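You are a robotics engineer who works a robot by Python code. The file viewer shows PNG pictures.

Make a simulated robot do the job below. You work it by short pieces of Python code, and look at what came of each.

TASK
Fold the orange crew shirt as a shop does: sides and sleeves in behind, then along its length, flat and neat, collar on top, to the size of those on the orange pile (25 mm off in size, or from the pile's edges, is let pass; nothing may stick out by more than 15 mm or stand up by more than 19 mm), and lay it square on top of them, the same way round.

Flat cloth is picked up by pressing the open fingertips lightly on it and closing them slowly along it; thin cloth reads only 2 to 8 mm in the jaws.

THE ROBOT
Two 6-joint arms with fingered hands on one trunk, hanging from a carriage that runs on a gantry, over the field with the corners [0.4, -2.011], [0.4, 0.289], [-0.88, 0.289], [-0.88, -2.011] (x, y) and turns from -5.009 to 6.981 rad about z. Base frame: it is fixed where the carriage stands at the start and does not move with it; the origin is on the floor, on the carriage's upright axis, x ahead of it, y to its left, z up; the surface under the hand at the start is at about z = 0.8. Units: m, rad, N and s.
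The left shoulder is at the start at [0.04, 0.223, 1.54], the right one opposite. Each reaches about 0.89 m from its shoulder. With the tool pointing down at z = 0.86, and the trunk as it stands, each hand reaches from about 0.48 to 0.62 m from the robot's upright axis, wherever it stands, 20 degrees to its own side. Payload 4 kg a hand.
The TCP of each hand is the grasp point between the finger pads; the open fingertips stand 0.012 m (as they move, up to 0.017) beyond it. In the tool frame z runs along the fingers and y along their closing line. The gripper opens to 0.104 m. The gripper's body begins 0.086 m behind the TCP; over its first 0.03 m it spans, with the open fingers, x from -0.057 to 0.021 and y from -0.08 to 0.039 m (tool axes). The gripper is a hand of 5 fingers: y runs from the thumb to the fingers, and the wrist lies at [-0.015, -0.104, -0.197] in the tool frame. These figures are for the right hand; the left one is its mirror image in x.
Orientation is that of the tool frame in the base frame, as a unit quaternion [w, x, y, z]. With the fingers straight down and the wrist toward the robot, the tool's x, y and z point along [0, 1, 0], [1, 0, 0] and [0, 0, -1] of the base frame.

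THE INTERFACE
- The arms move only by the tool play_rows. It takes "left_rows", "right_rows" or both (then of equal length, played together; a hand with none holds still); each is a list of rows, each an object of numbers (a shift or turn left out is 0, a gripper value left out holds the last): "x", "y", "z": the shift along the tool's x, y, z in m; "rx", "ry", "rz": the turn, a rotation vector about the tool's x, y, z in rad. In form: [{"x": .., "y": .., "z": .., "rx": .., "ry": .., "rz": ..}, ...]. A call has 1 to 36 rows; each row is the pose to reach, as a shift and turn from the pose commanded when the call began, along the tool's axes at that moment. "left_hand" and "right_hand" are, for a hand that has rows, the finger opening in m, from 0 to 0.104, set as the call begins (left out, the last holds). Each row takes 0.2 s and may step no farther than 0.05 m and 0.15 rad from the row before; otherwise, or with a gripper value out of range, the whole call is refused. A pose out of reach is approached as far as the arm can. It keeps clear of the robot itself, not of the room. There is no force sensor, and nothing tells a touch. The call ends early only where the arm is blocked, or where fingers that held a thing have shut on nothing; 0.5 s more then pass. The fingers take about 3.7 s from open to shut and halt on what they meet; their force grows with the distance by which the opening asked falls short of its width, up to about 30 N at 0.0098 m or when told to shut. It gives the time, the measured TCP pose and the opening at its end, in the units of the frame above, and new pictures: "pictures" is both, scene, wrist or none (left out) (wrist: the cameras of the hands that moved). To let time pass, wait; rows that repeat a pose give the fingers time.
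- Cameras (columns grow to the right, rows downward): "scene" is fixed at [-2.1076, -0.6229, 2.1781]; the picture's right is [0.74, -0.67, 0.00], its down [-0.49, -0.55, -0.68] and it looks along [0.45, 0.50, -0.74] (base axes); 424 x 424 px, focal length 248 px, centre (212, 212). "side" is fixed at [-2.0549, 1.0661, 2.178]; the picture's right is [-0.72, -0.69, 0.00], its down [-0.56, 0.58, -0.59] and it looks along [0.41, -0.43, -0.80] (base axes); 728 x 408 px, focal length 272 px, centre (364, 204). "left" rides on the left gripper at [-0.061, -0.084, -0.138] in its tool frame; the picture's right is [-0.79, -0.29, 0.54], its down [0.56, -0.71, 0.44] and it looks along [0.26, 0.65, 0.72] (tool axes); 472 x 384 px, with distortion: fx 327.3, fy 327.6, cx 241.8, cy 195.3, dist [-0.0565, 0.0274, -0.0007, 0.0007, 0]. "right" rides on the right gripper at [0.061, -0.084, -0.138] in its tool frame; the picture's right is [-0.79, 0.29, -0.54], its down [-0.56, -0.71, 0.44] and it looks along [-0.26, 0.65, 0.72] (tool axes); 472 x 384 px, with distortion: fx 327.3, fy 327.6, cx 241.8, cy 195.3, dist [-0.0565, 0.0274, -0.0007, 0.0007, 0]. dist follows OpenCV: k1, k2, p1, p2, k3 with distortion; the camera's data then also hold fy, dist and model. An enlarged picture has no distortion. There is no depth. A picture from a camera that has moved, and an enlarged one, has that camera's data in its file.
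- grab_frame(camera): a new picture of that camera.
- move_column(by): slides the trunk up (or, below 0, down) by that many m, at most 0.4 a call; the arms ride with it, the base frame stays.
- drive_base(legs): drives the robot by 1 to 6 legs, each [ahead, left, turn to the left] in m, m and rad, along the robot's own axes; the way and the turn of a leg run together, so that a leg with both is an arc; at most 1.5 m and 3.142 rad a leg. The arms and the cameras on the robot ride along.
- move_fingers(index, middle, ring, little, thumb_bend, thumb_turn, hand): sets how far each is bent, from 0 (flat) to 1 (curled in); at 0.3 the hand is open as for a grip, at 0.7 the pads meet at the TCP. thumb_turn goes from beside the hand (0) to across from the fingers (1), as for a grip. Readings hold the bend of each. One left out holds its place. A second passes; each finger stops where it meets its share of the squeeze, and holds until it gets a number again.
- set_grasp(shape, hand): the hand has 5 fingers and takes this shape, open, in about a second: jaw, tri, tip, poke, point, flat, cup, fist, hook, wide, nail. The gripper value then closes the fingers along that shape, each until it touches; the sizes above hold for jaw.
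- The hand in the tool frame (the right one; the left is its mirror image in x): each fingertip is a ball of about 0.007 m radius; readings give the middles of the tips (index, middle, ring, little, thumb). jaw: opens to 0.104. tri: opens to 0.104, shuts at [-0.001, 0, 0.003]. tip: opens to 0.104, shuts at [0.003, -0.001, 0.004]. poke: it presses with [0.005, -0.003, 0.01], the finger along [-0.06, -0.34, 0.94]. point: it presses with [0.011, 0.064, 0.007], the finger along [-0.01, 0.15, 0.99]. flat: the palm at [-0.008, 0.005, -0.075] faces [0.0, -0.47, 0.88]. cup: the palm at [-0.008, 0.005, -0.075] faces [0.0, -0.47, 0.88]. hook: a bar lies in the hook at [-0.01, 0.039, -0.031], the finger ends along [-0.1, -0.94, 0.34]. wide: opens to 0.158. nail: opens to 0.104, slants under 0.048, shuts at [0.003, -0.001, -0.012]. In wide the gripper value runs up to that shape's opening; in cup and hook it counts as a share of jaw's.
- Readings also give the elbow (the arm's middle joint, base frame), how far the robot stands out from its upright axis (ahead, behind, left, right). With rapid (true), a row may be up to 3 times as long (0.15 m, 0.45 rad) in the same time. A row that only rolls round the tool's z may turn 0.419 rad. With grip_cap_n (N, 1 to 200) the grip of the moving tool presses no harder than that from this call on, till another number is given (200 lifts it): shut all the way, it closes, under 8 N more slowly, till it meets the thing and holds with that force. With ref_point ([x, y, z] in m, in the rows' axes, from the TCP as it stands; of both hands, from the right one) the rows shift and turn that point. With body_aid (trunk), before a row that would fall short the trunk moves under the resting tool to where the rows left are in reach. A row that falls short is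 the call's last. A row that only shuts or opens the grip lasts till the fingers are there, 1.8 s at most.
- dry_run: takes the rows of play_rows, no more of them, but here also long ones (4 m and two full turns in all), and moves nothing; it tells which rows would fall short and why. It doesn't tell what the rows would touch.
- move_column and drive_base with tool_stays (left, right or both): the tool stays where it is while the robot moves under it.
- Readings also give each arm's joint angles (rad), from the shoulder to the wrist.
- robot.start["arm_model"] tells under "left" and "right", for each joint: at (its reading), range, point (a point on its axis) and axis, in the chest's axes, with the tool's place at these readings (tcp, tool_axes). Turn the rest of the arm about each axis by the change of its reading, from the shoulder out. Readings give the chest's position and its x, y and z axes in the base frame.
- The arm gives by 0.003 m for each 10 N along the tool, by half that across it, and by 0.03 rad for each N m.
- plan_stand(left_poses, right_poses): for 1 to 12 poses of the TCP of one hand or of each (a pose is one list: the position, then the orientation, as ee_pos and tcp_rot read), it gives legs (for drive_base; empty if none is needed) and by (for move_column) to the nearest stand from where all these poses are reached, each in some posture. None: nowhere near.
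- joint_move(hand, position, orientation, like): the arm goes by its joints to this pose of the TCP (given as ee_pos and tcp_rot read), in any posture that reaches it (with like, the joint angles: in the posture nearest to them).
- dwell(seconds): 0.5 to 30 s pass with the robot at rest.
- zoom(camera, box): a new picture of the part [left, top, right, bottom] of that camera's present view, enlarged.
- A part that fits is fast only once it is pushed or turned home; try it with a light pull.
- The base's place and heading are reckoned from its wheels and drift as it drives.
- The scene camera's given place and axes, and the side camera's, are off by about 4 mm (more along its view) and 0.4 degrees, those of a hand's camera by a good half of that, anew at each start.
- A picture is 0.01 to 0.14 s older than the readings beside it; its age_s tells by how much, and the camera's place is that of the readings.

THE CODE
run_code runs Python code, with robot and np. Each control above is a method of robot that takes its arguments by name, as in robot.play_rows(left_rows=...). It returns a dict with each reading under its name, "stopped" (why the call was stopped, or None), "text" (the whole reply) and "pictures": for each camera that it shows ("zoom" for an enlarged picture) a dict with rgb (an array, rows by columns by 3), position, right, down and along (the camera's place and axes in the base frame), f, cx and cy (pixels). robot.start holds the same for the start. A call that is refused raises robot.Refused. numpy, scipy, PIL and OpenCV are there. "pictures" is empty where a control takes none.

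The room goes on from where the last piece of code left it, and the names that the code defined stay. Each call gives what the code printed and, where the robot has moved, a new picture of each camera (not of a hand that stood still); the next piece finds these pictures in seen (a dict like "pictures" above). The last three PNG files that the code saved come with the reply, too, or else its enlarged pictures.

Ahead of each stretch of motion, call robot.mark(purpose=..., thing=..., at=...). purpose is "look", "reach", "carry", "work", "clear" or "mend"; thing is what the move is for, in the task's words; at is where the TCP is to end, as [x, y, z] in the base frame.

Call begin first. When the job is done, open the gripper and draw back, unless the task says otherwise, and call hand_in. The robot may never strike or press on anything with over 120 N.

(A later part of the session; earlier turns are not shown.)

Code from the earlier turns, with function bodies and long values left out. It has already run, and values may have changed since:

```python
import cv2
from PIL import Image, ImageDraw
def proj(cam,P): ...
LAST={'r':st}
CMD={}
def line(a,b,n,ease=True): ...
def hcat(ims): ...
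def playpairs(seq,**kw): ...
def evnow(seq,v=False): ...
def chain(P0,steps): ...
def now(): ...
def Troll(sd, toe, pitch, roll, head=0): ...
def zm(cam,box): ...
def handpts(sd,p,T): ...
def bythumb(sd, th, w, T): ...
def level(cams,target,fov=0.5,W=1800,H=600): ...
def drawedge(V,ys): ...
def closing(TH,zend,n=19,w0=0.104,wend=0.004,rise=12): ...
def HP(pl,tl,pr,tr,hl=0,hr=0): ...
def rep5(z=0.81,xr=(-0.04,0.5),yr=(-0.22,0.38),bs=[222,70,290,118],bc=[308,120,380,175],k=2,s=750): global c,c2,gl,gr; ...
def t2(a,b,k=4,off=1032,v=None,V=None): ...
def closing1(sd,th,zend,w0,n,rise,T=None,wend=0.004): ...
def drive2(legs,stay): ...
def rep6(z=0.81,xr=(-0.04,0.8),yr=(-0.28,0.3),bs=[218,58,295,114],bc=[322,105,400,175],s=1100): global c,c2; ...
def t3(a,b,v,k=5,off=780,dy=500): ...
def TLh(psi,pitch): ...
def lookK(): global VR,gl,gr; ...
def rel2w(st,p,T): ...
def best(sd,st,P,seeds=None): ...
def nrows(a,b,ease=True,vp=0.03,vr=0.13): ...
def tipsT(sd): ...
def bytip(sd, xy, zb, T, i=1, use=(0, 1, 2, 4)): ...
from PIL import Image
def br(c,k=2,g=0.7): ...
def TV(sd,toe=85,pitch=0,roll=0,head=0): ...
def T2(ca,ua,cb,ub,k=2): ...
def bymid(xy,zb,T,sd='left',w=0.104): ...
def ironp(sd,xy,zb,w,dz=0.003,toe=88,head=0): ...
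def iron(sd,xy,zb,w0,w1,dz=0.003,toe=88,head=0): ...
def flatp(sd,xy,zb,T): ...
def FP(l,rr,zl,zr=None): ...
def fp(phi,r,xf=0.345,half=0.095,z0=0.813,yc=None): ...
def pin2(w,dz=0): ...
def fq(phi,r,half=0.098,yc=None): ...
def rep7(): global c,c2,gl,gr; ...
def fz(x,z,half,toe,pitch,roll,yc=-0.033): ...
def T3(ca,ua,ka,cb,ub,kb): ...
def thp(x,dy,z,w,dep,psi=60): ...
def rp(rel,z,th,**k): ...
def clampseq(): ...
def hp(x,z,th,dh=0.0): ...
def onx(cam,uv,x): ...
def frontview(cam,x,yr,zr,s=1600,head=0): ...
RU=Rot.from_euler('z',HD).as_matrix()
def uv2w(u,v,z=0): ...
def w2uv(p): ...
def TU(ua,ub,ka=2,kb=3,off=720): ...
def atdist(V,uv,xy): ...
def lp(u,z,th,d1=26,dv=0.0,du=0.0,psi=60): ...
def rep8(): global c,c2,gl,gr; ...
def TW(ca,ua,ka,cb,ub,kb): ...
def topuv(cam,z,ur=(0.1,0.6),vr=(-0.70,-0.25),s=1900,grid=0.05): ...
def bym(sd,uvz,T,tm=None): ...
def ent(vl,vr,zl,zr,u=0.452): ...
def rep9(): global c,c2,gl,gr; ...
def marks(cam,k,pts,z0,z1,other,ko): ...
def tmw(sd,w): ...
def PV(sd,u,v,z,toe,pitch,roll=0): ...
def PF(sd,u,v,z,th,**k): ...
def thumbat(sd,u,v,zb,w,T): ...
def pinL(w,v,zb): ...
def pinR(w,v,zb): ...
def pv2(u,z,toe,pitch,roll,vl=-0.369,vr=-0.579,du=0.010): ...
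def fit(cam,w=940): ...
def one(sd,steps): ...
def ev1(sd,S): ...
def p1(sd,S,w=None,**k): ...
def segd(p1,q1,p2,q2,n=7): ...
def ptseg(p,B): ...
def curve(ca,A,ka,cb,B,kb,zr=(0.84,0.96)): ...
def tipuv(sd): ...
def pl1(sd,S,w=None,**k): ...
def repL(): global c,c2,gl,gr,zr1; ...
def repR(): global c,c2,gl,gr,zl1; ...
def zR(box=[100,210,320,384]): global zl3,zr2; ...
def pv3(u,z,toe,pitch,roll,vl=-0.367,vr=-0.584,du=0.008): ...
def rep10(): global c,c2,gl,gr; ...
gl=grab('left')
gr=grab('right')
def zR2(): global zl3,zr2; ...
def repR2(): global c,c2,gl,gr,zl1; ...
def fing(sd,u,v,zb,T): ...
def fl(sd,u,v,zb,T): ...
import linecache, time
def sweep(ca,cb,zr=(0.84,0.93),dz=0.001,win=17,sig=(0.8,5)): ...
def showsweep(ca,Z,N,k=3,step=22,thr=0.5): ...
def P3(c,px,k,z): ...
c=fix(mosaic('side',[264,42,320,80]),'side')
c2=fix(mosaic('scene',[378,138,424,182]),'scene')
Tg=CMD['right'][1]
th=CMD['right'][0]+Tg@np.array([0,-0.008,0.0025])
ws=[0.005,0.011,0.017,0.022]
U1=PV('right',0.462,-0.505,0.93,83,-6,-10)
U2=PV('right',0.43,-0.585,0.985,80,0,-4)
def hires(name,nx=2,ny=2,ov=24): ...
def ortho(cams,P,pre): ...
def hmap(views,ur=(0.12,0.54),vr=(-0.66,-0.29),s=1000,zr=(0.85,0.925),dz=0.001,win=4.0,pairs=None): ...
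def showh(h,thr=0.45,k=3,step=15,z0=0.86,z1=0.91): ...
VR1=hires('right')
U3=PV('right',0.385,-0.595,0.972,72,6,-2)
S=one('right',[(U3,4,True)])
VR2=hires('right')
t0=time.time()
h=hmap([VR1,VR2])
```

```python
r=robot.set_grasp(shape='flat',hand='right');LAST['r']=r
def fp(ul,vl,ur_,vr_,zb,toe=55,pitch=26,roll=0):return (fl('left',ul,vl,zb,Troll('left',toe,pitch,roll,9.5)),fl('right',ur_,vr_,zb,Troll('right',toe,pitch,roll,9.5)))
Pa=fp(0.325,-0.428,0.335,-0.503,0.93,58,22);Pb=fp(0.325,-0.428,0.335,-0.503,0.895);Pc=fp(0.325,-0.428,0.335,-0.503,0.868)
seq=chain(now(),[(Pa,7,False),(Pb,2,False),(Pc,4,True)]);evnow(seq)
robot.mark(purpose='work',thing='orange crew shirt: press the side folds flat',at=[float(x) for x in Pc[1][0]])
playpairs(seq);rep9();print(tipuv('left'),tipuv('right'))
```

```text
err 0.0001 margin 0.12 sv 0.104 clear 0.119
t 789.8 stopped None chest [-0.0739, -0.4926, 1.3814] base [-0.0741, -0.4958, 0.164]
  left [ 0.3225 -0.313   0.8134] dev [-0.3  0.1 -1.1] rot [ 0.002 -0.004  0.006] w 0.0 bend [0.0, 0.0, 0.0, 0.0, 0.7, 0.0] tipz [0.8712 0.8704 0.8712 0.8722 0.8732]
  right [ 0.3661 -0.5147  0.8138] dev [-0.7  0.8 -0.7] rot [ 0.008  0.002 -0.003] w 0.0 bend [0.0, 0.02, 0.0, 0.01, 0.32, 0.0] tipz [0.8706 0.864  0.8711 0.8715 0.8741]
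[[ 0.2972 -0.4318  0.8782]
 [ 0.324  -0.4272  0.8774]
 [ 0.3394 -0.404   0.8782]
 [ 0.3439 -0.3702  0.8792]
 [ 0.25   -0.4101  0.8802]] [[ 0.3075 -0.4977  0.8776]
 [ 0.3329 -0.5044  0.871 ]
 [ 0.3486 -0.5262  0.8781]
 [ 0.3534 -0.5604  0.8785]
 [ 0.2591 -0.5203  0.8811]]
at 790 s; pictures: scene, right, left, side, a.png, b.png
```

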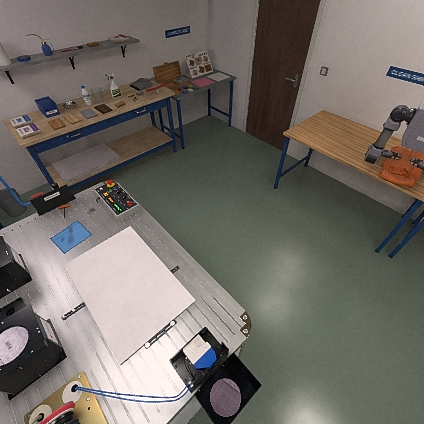

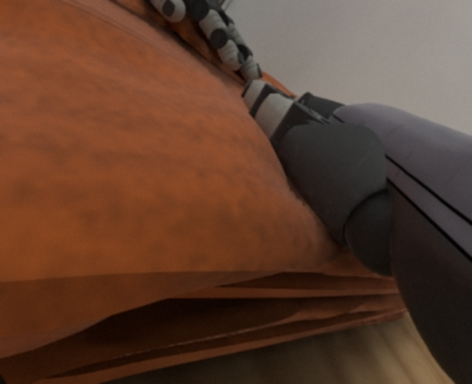

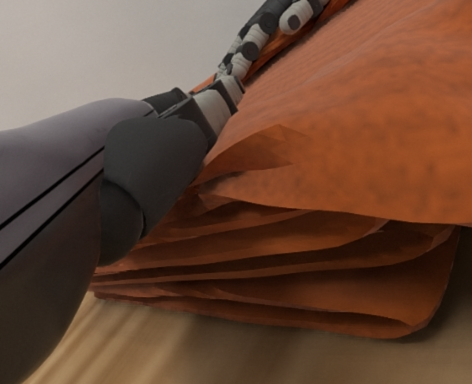

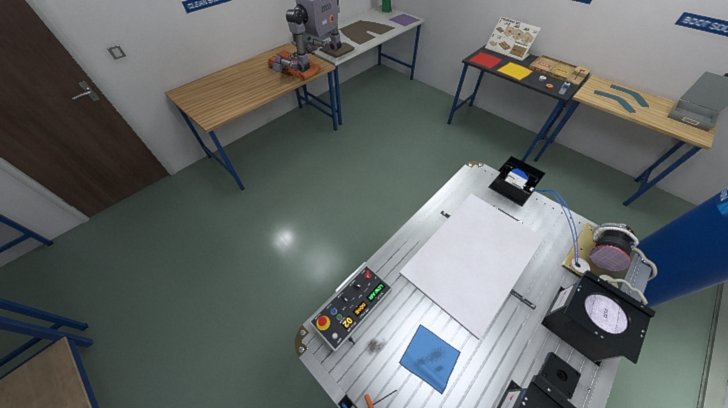

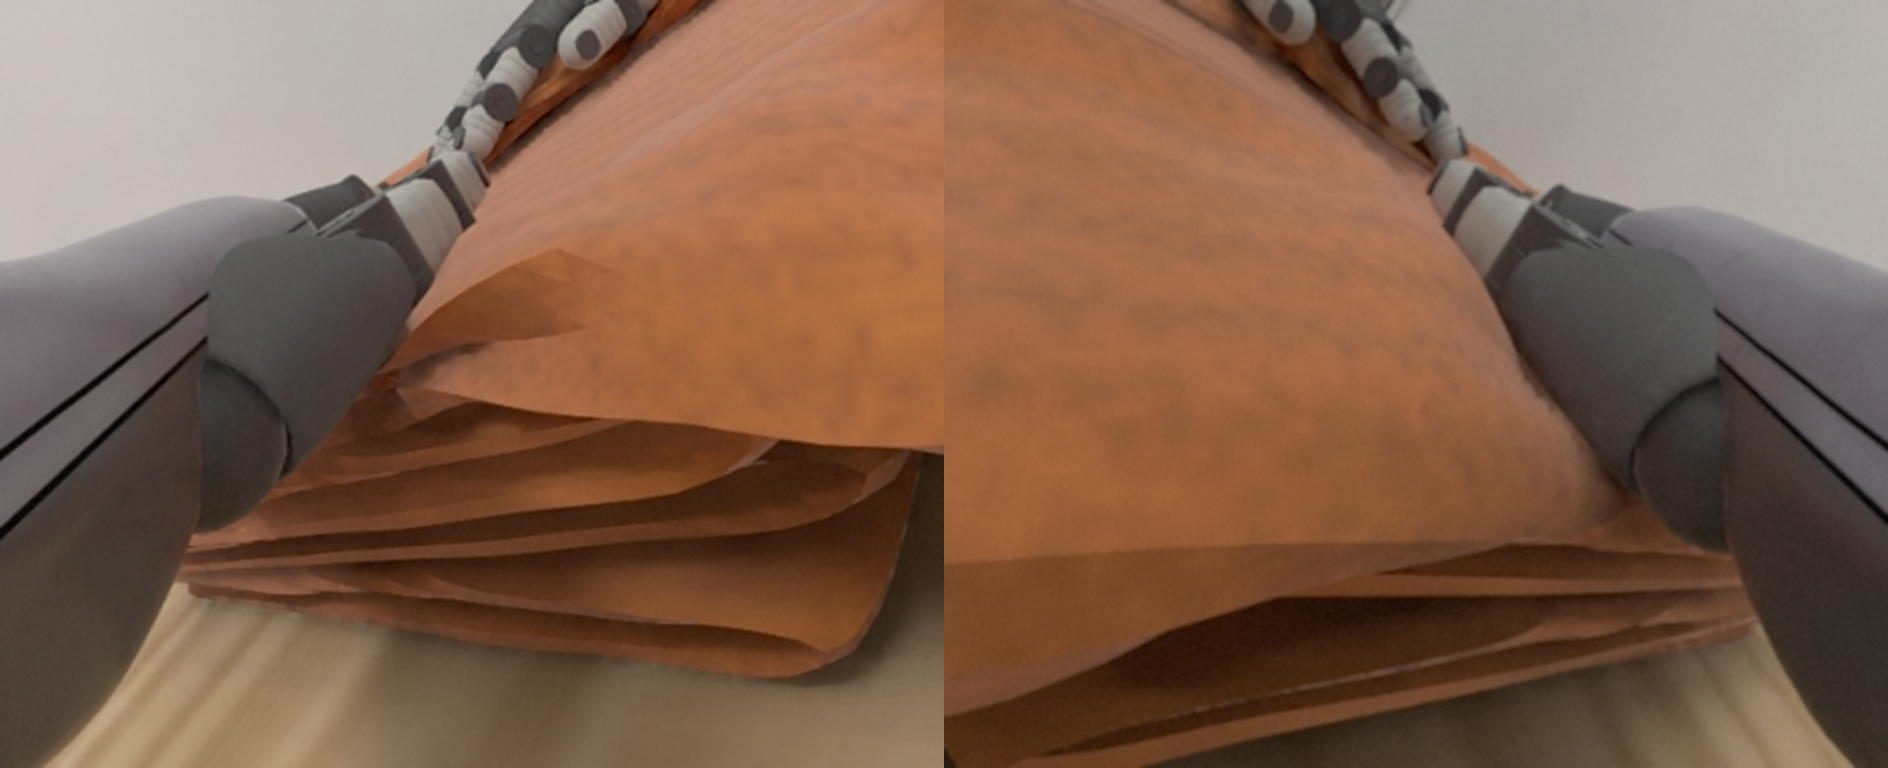

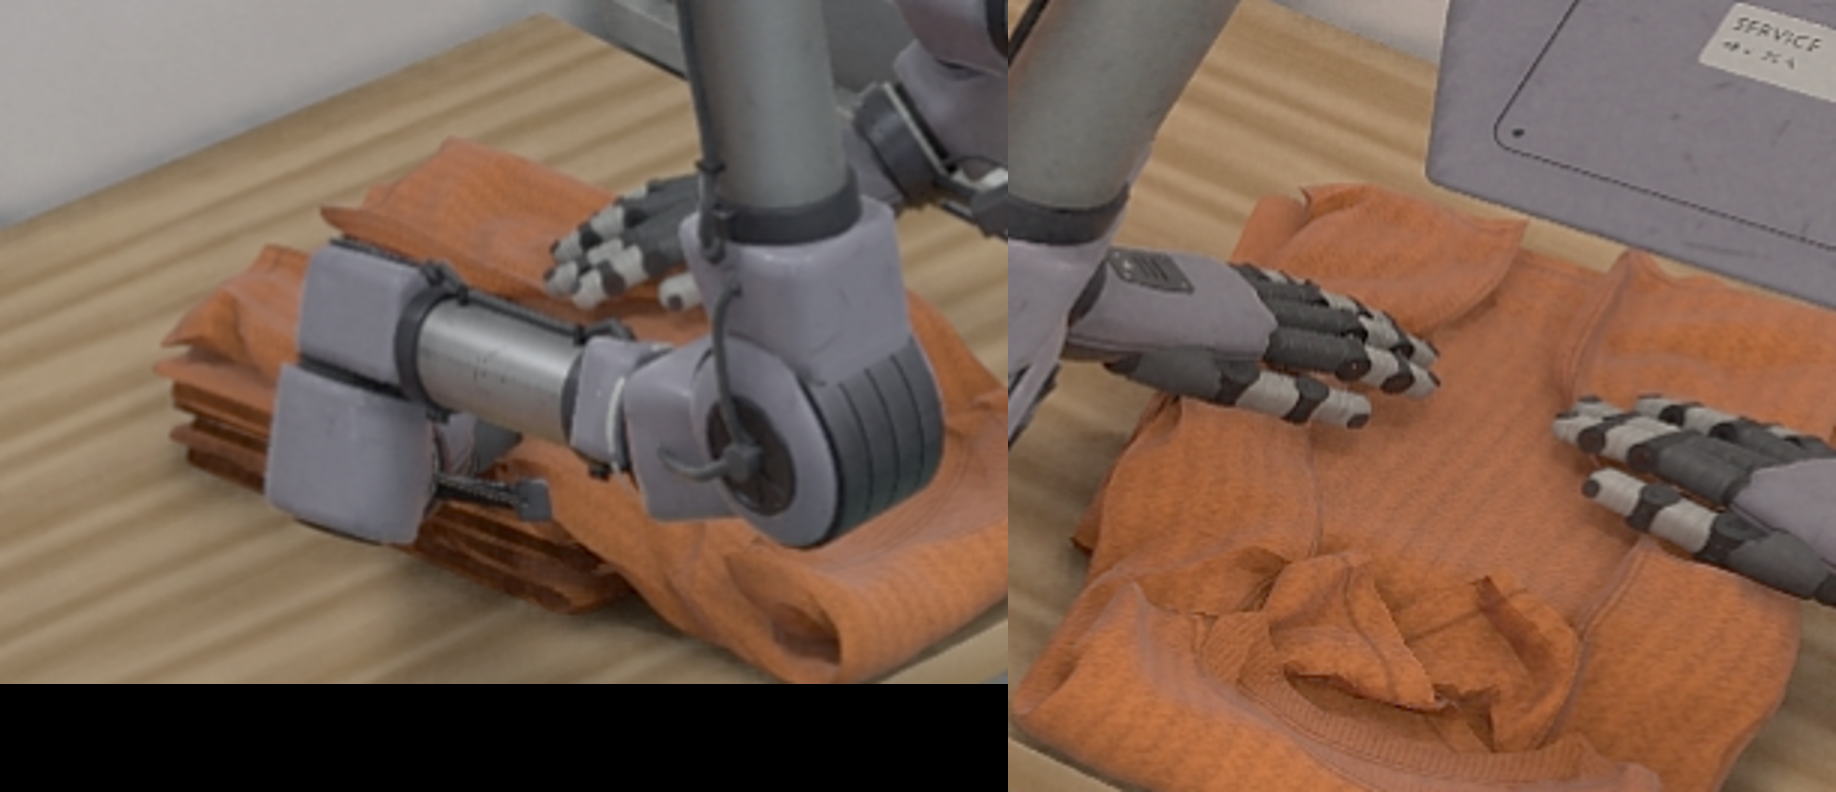

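```python
Pd=fp(0.325,-0.428,0.335,-0.503,0.860)
seq=chain(now(),[(Pd,3,True)])+[Pd]*3
playpairs(seq);print(tipuv('left'),tipuv('right'));rep9()
```

```text
t 791.8 stopped None chest [-0.0738, -0.4927, 1.3814] base [-0.0741, -0.4958, 0.164]
  left [ 0.3231 -0.3131  0.8055] dev [ 0.3 -0.  -1. ] rot [ 0.003 -0.006  0.004] w 0.0 bend [0.0, 0.0, 0.0, 0.0, 0.32, 0.0] tipz [0.8633 0.8626 0.8636 0.8645 0.8648]
  right [ 0.3668 -0.5154  0.8063] dev [-0.   0.1 -0.2] rot [ 0.009  0.004 -0.003] w 0.0 bend [0.0, 0.0, 0.0, 0.01, 0.7, 0.0] tipz [0.8631 0.8704 0.8636 0.8639 0.8673]
[[ 0.2975 -0.4321  0.8703]
 [ 0.3243 -0.4275  0.8696]
 [ 0.3401 -0.4061  0.8706]
 [ 0.3443 -0.3705  0.8715]
 [ 0.2489 -0.4101  0.8718]] [[ 0.3081 -0.4985  0.8701]
 [ 0.3361 -0.504   0.8774]
 [ 0.3503 -0.526   0.8706]
 [ 0.3541 -0.5612  0.8709]
 [ 0.2622 -0.5213  0.8743]]
at 792 s; pictures: scene, right, left, side, a.png, b.png
```

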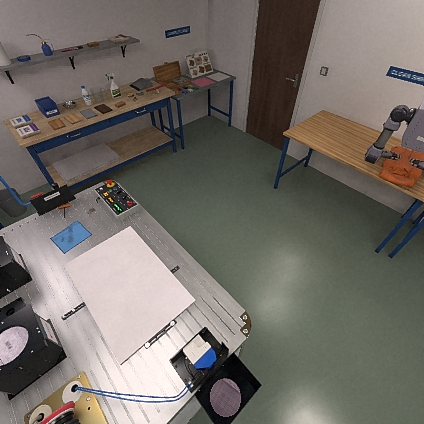

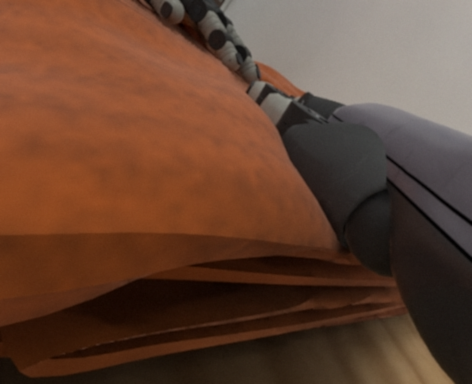

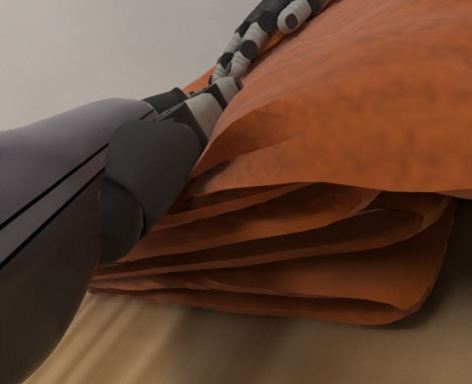

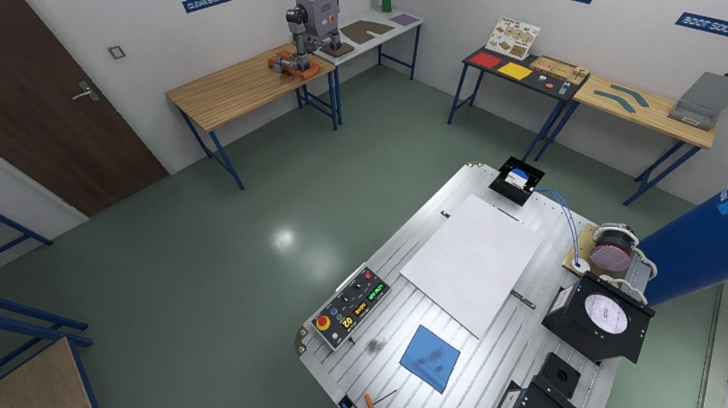

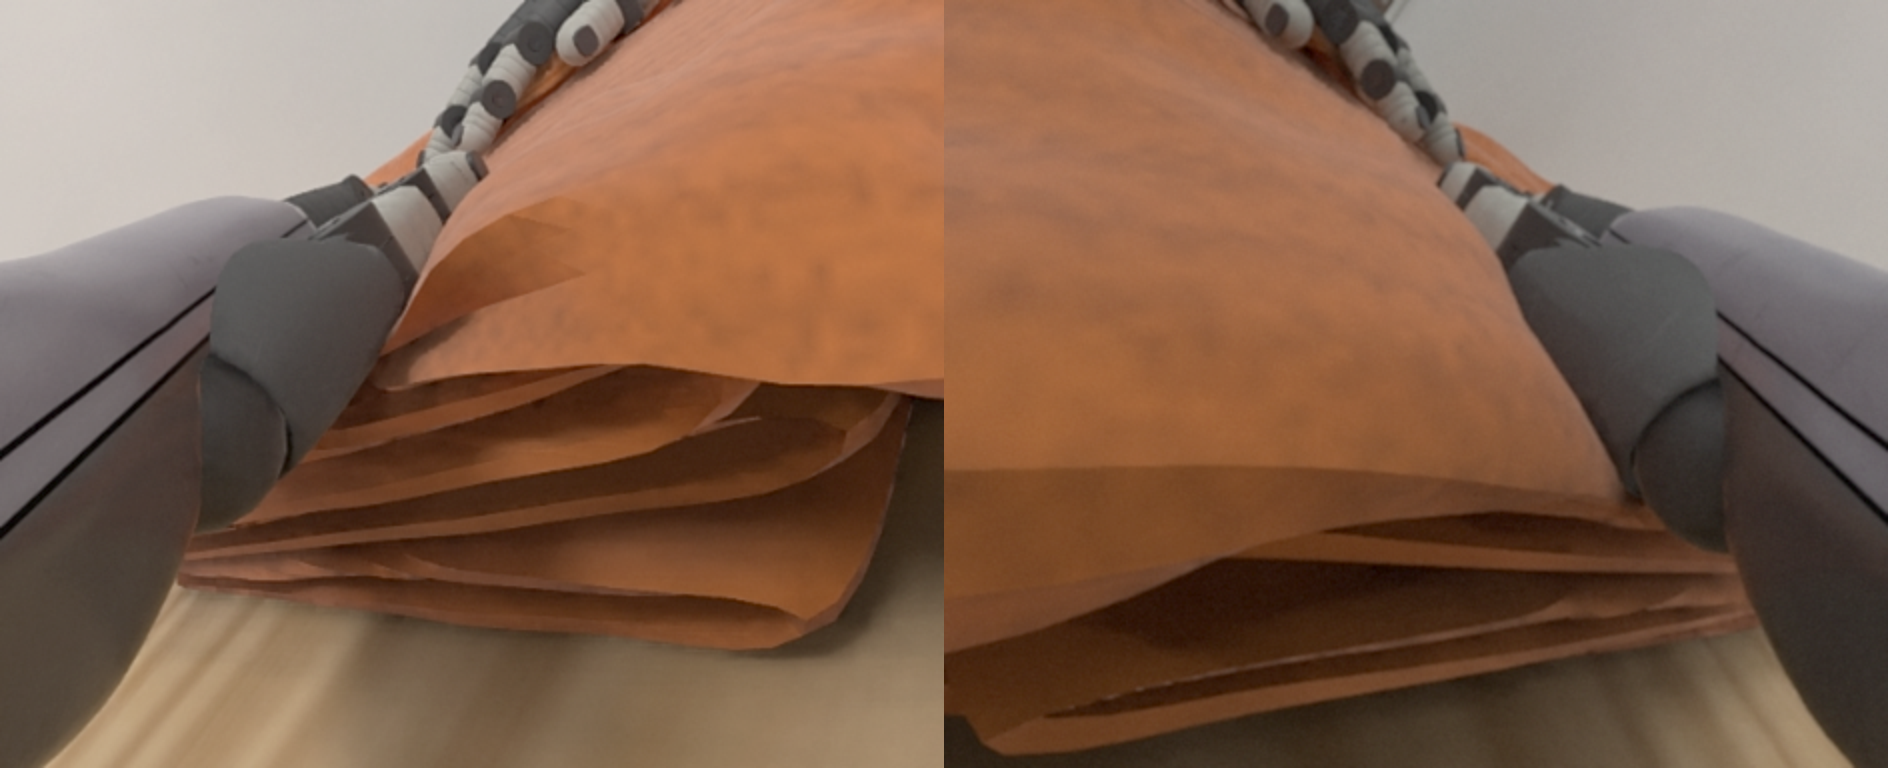

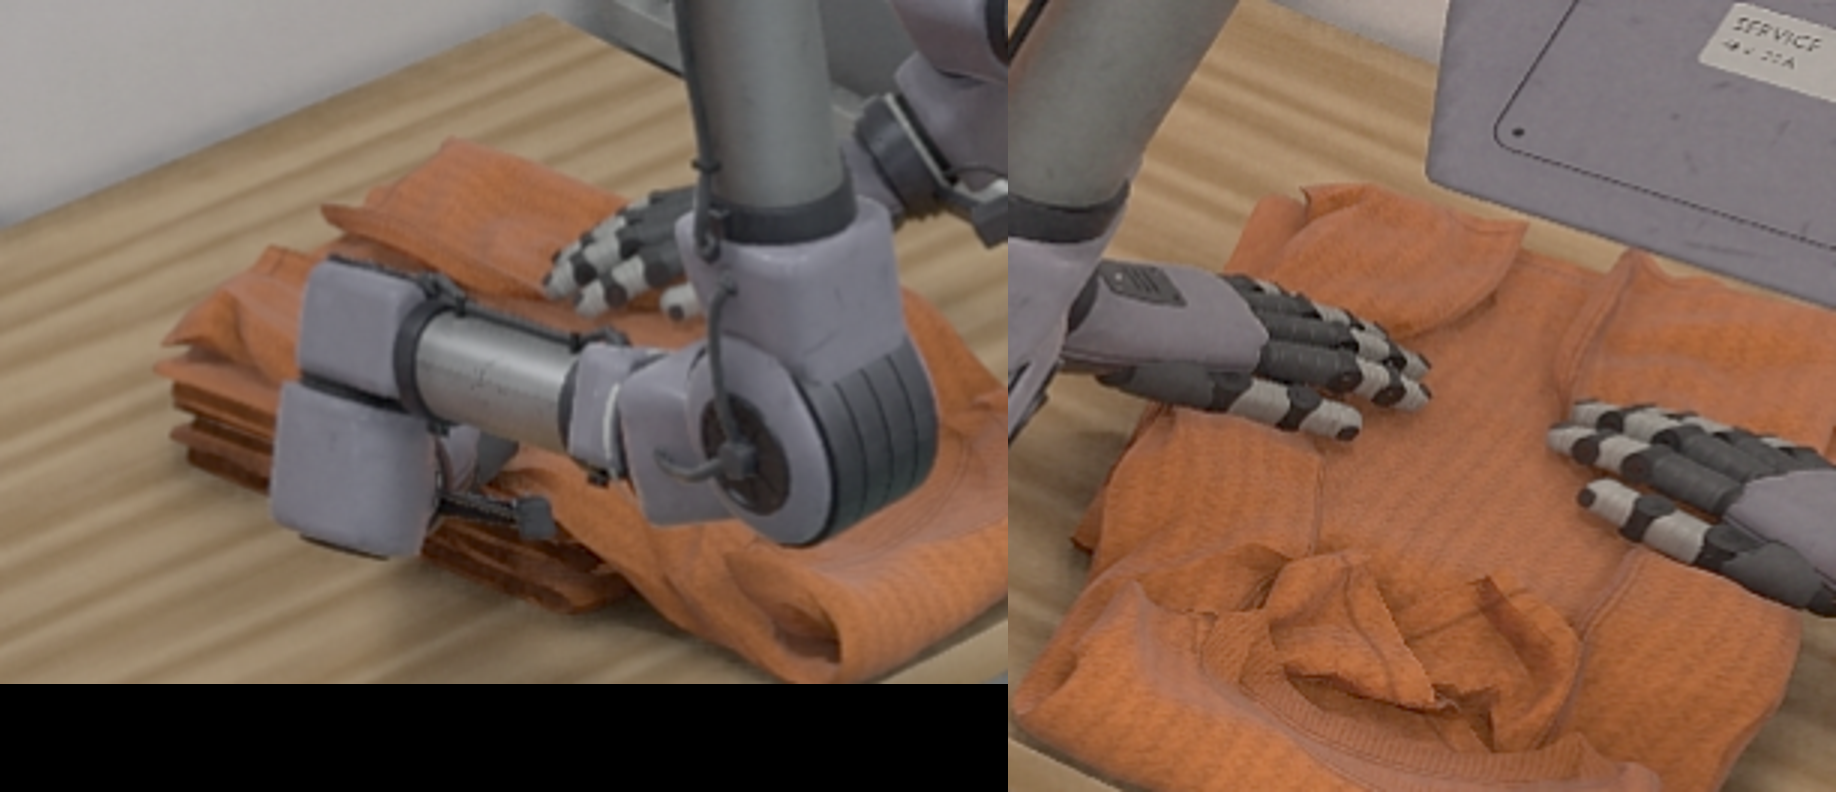

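```python
Pe=fp(0.325,-0.428,0.335,-0.503,0.90);Pf=fp(0.35,-0.42,0.36,-0.515,0.985,66,2)
seq=chain(now(),[(Pe,3,False),(Pf,6,True)]);evnow(seq);playpairs(seq)
VL1=hires('left');VR1=hires('right')
Pg=fp(0.395,-0.425,0.405,-0.512,0.975,62,4)
seq=chain(now(),[(Pg,3,True)]);evnow(seq);playpairs(seq)
VL2=hires('left');VR2=hires('right')
h=hmap([VR1,VR2,VL1,VL2],pairs=[(0,1),(2,3)]);showh(h).save('c.png');rep9()
```

```text
err 0.0000 margin 0.06 sv 0.103 clear 0.119
t 794.6 stopped None chest [-0.0739, -0.4929, 1.3813] base [-0.0741, -0.4958, 0.162]
  left [ 0.348  -0.2741  0.9689] dev [ 0.1 -0.4 -0.5] rot [ 0.002 -0.001  0.004] w 0.0 bend [0.0, 0.0, 0.0, 0.0, 0.7, 0.0] tipz [0.9904 0.9849 0.989  1.0008 1.0115]
  right [ 0.4035 -0.5494  0.9683] dev [-0.5 -1.  -1.1] rot [ 0.005 -0.002 -0.002] w 0.0 bend [0.0, 0.0, 0.02, 0.01, 0.7, 0.01] tipz [0.9886 0.9857 0.9848 1.     1.0106]
err 0.0000 margin 0.06 sv 0.109 clear 0.160
t 795.7 stopped None chest [-0.0739, -0.4927, 1.3814] base [-0.0741, -0.4958, 0.162]
  left [ 0.3881 -0.2764  0.9552] dev [ 0.1  0.4 -0.5] rot [ 0.005 -0.002 -0.   ] w 0.0 bend [0.0, 0.0, 0.0, 0.0, 0.7, 0.0] tipz [0.9798 0.9747 0.9786 0.9896 0.9994]
  right [ 0.4411 -0.5347  0.9545] dev [-0.2 -0.2 -1.2] rot [ 0.004  0.007 -0.003] w 0.0 bend [0.0, 0.0, 0.01, 0.01, 0.7, 0.01] tipz [0.9779 0.975  0.9736 0.988  0.9988]
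at 796 s; pictures: scene, right, left, side, c.png, a.png, b.png
```

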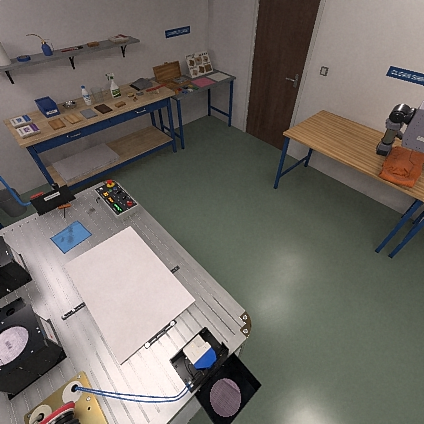

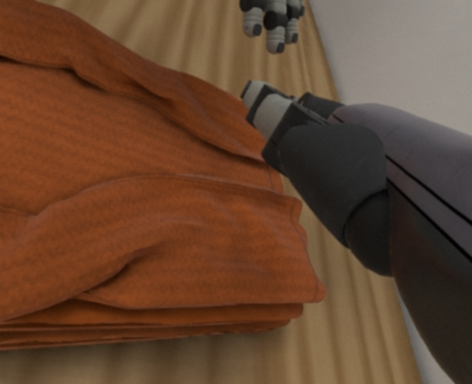

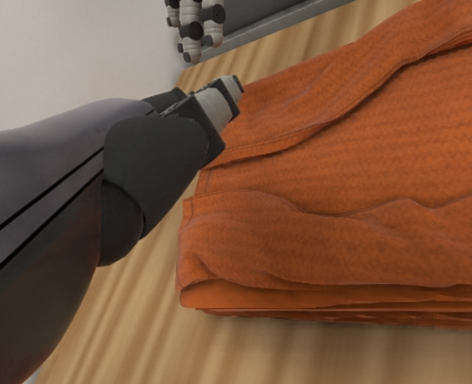

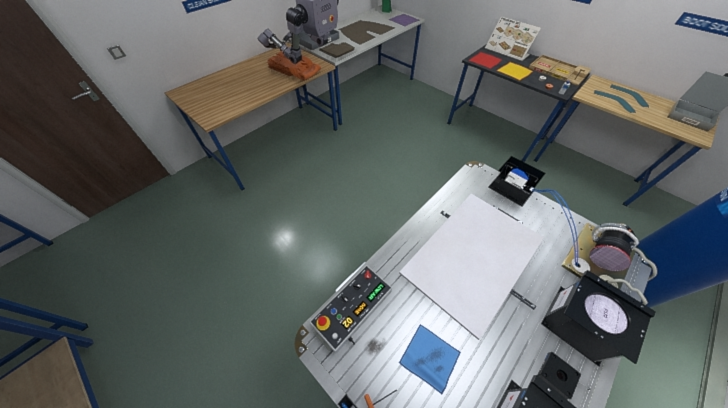

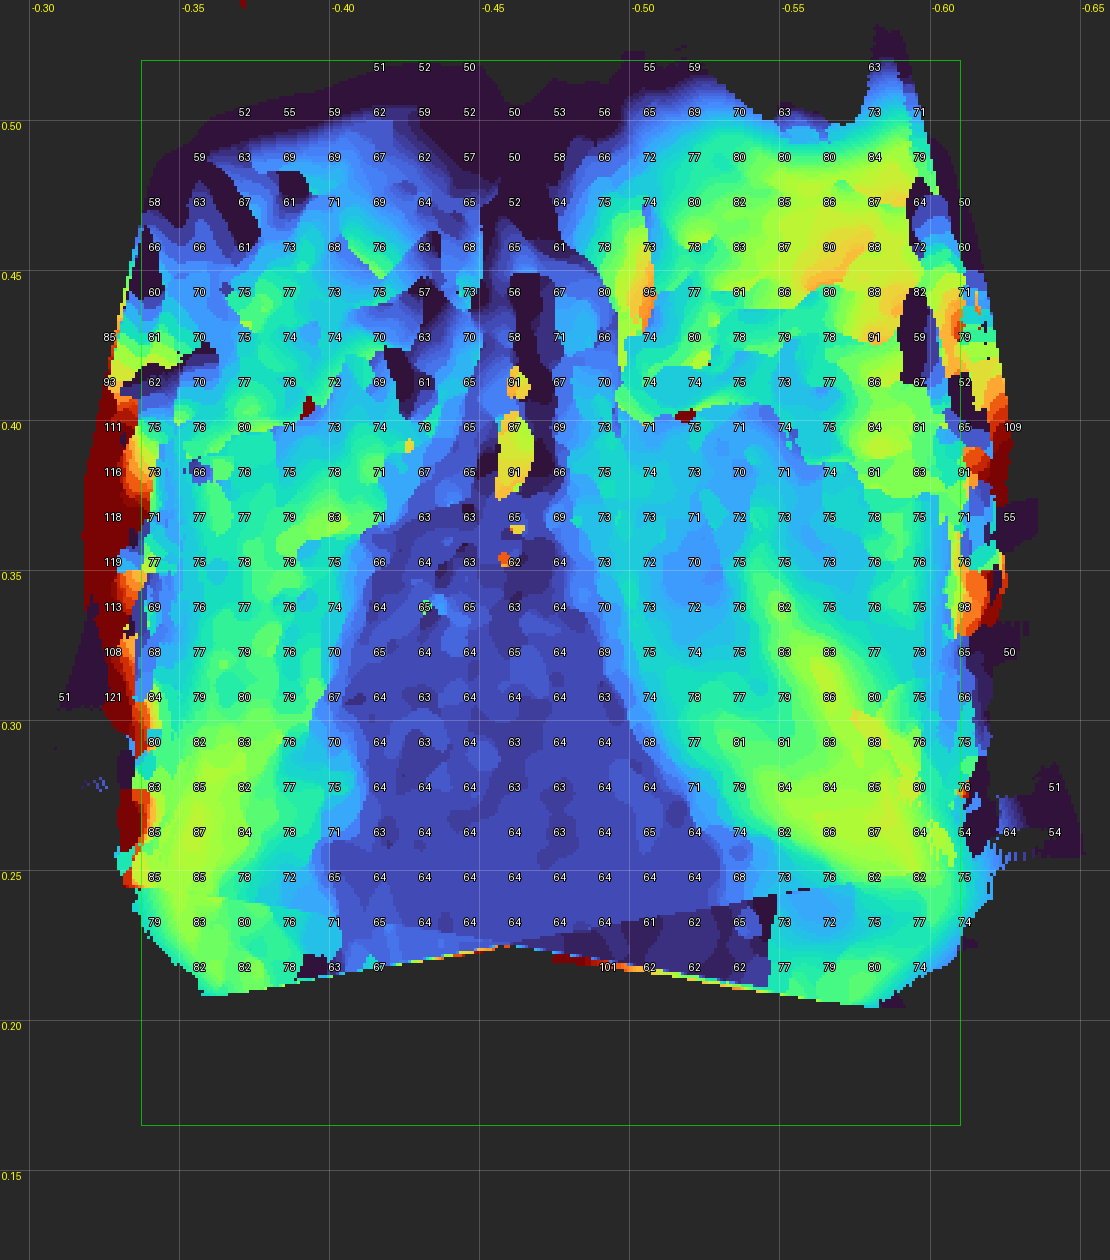

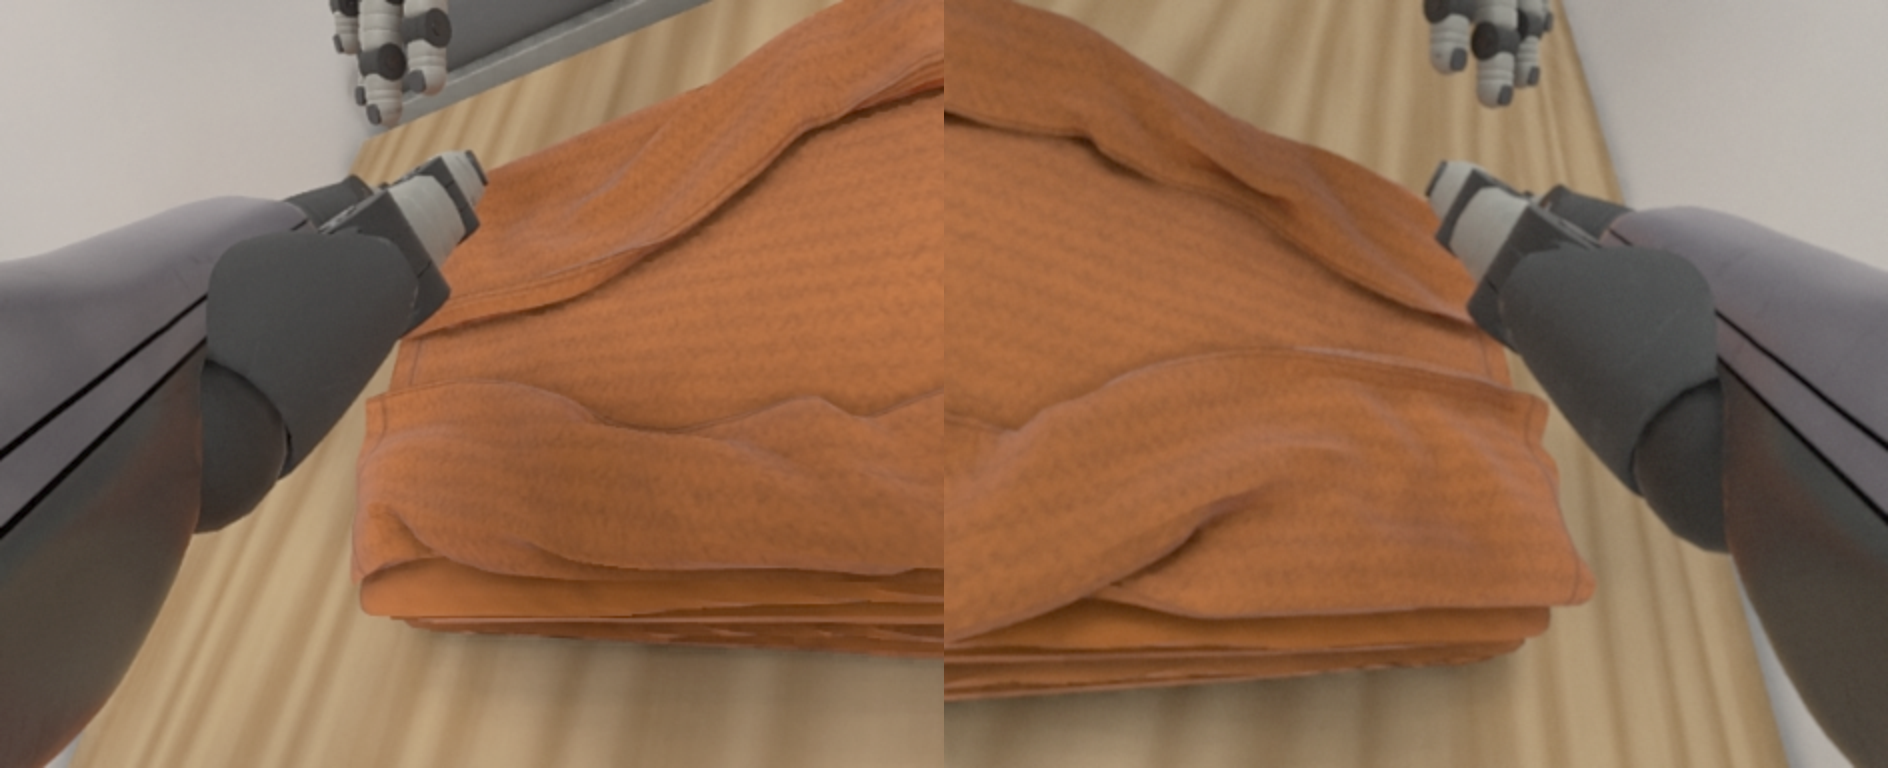

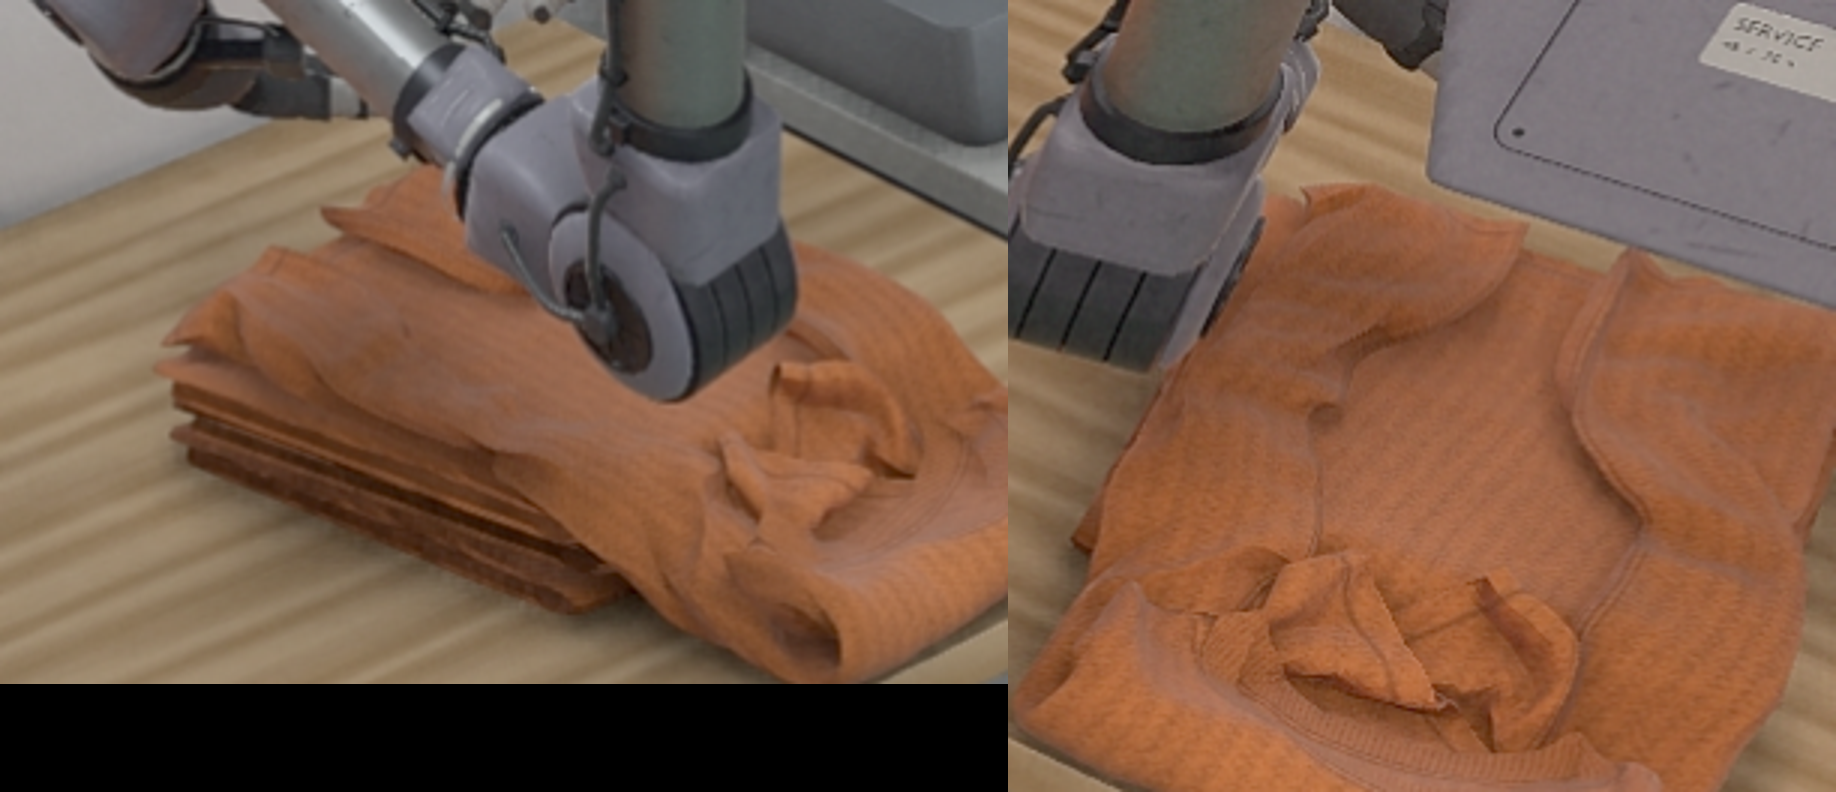

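```python
zr_=zm('right',[210,160,360,350]);zl_=zm('left',[130,140,280,330])
hcat([br(zl_,2),br(zr_,2)]).save('a.png')
hcat([topuv(gl,0.872,ur=(0.3,0.56),vr=(-0.66,-0.29),s=2500),topuv(gr,0.872,ur=(0.3,0.56),vr=(-0.66,-0.29),s=2500)]).save('b.png')
hcat([topuv(c,0.872,ur=(0.3,0.56),vr=(-0.66,-0.29),s=2500),topuv(c2,0.872,ur=(0.3,0.56),vr=(-0.66,-0.29),s=2500)]).save('c.png')
print(w2uv(gl['position']),w2uv(gr['position']))
```

```text
[ 0.239  -0.2831  1.0866] [ 0.2503 -0.6546  1.0871]
at 796 s; pictures: a.png, b.png, c.png
```

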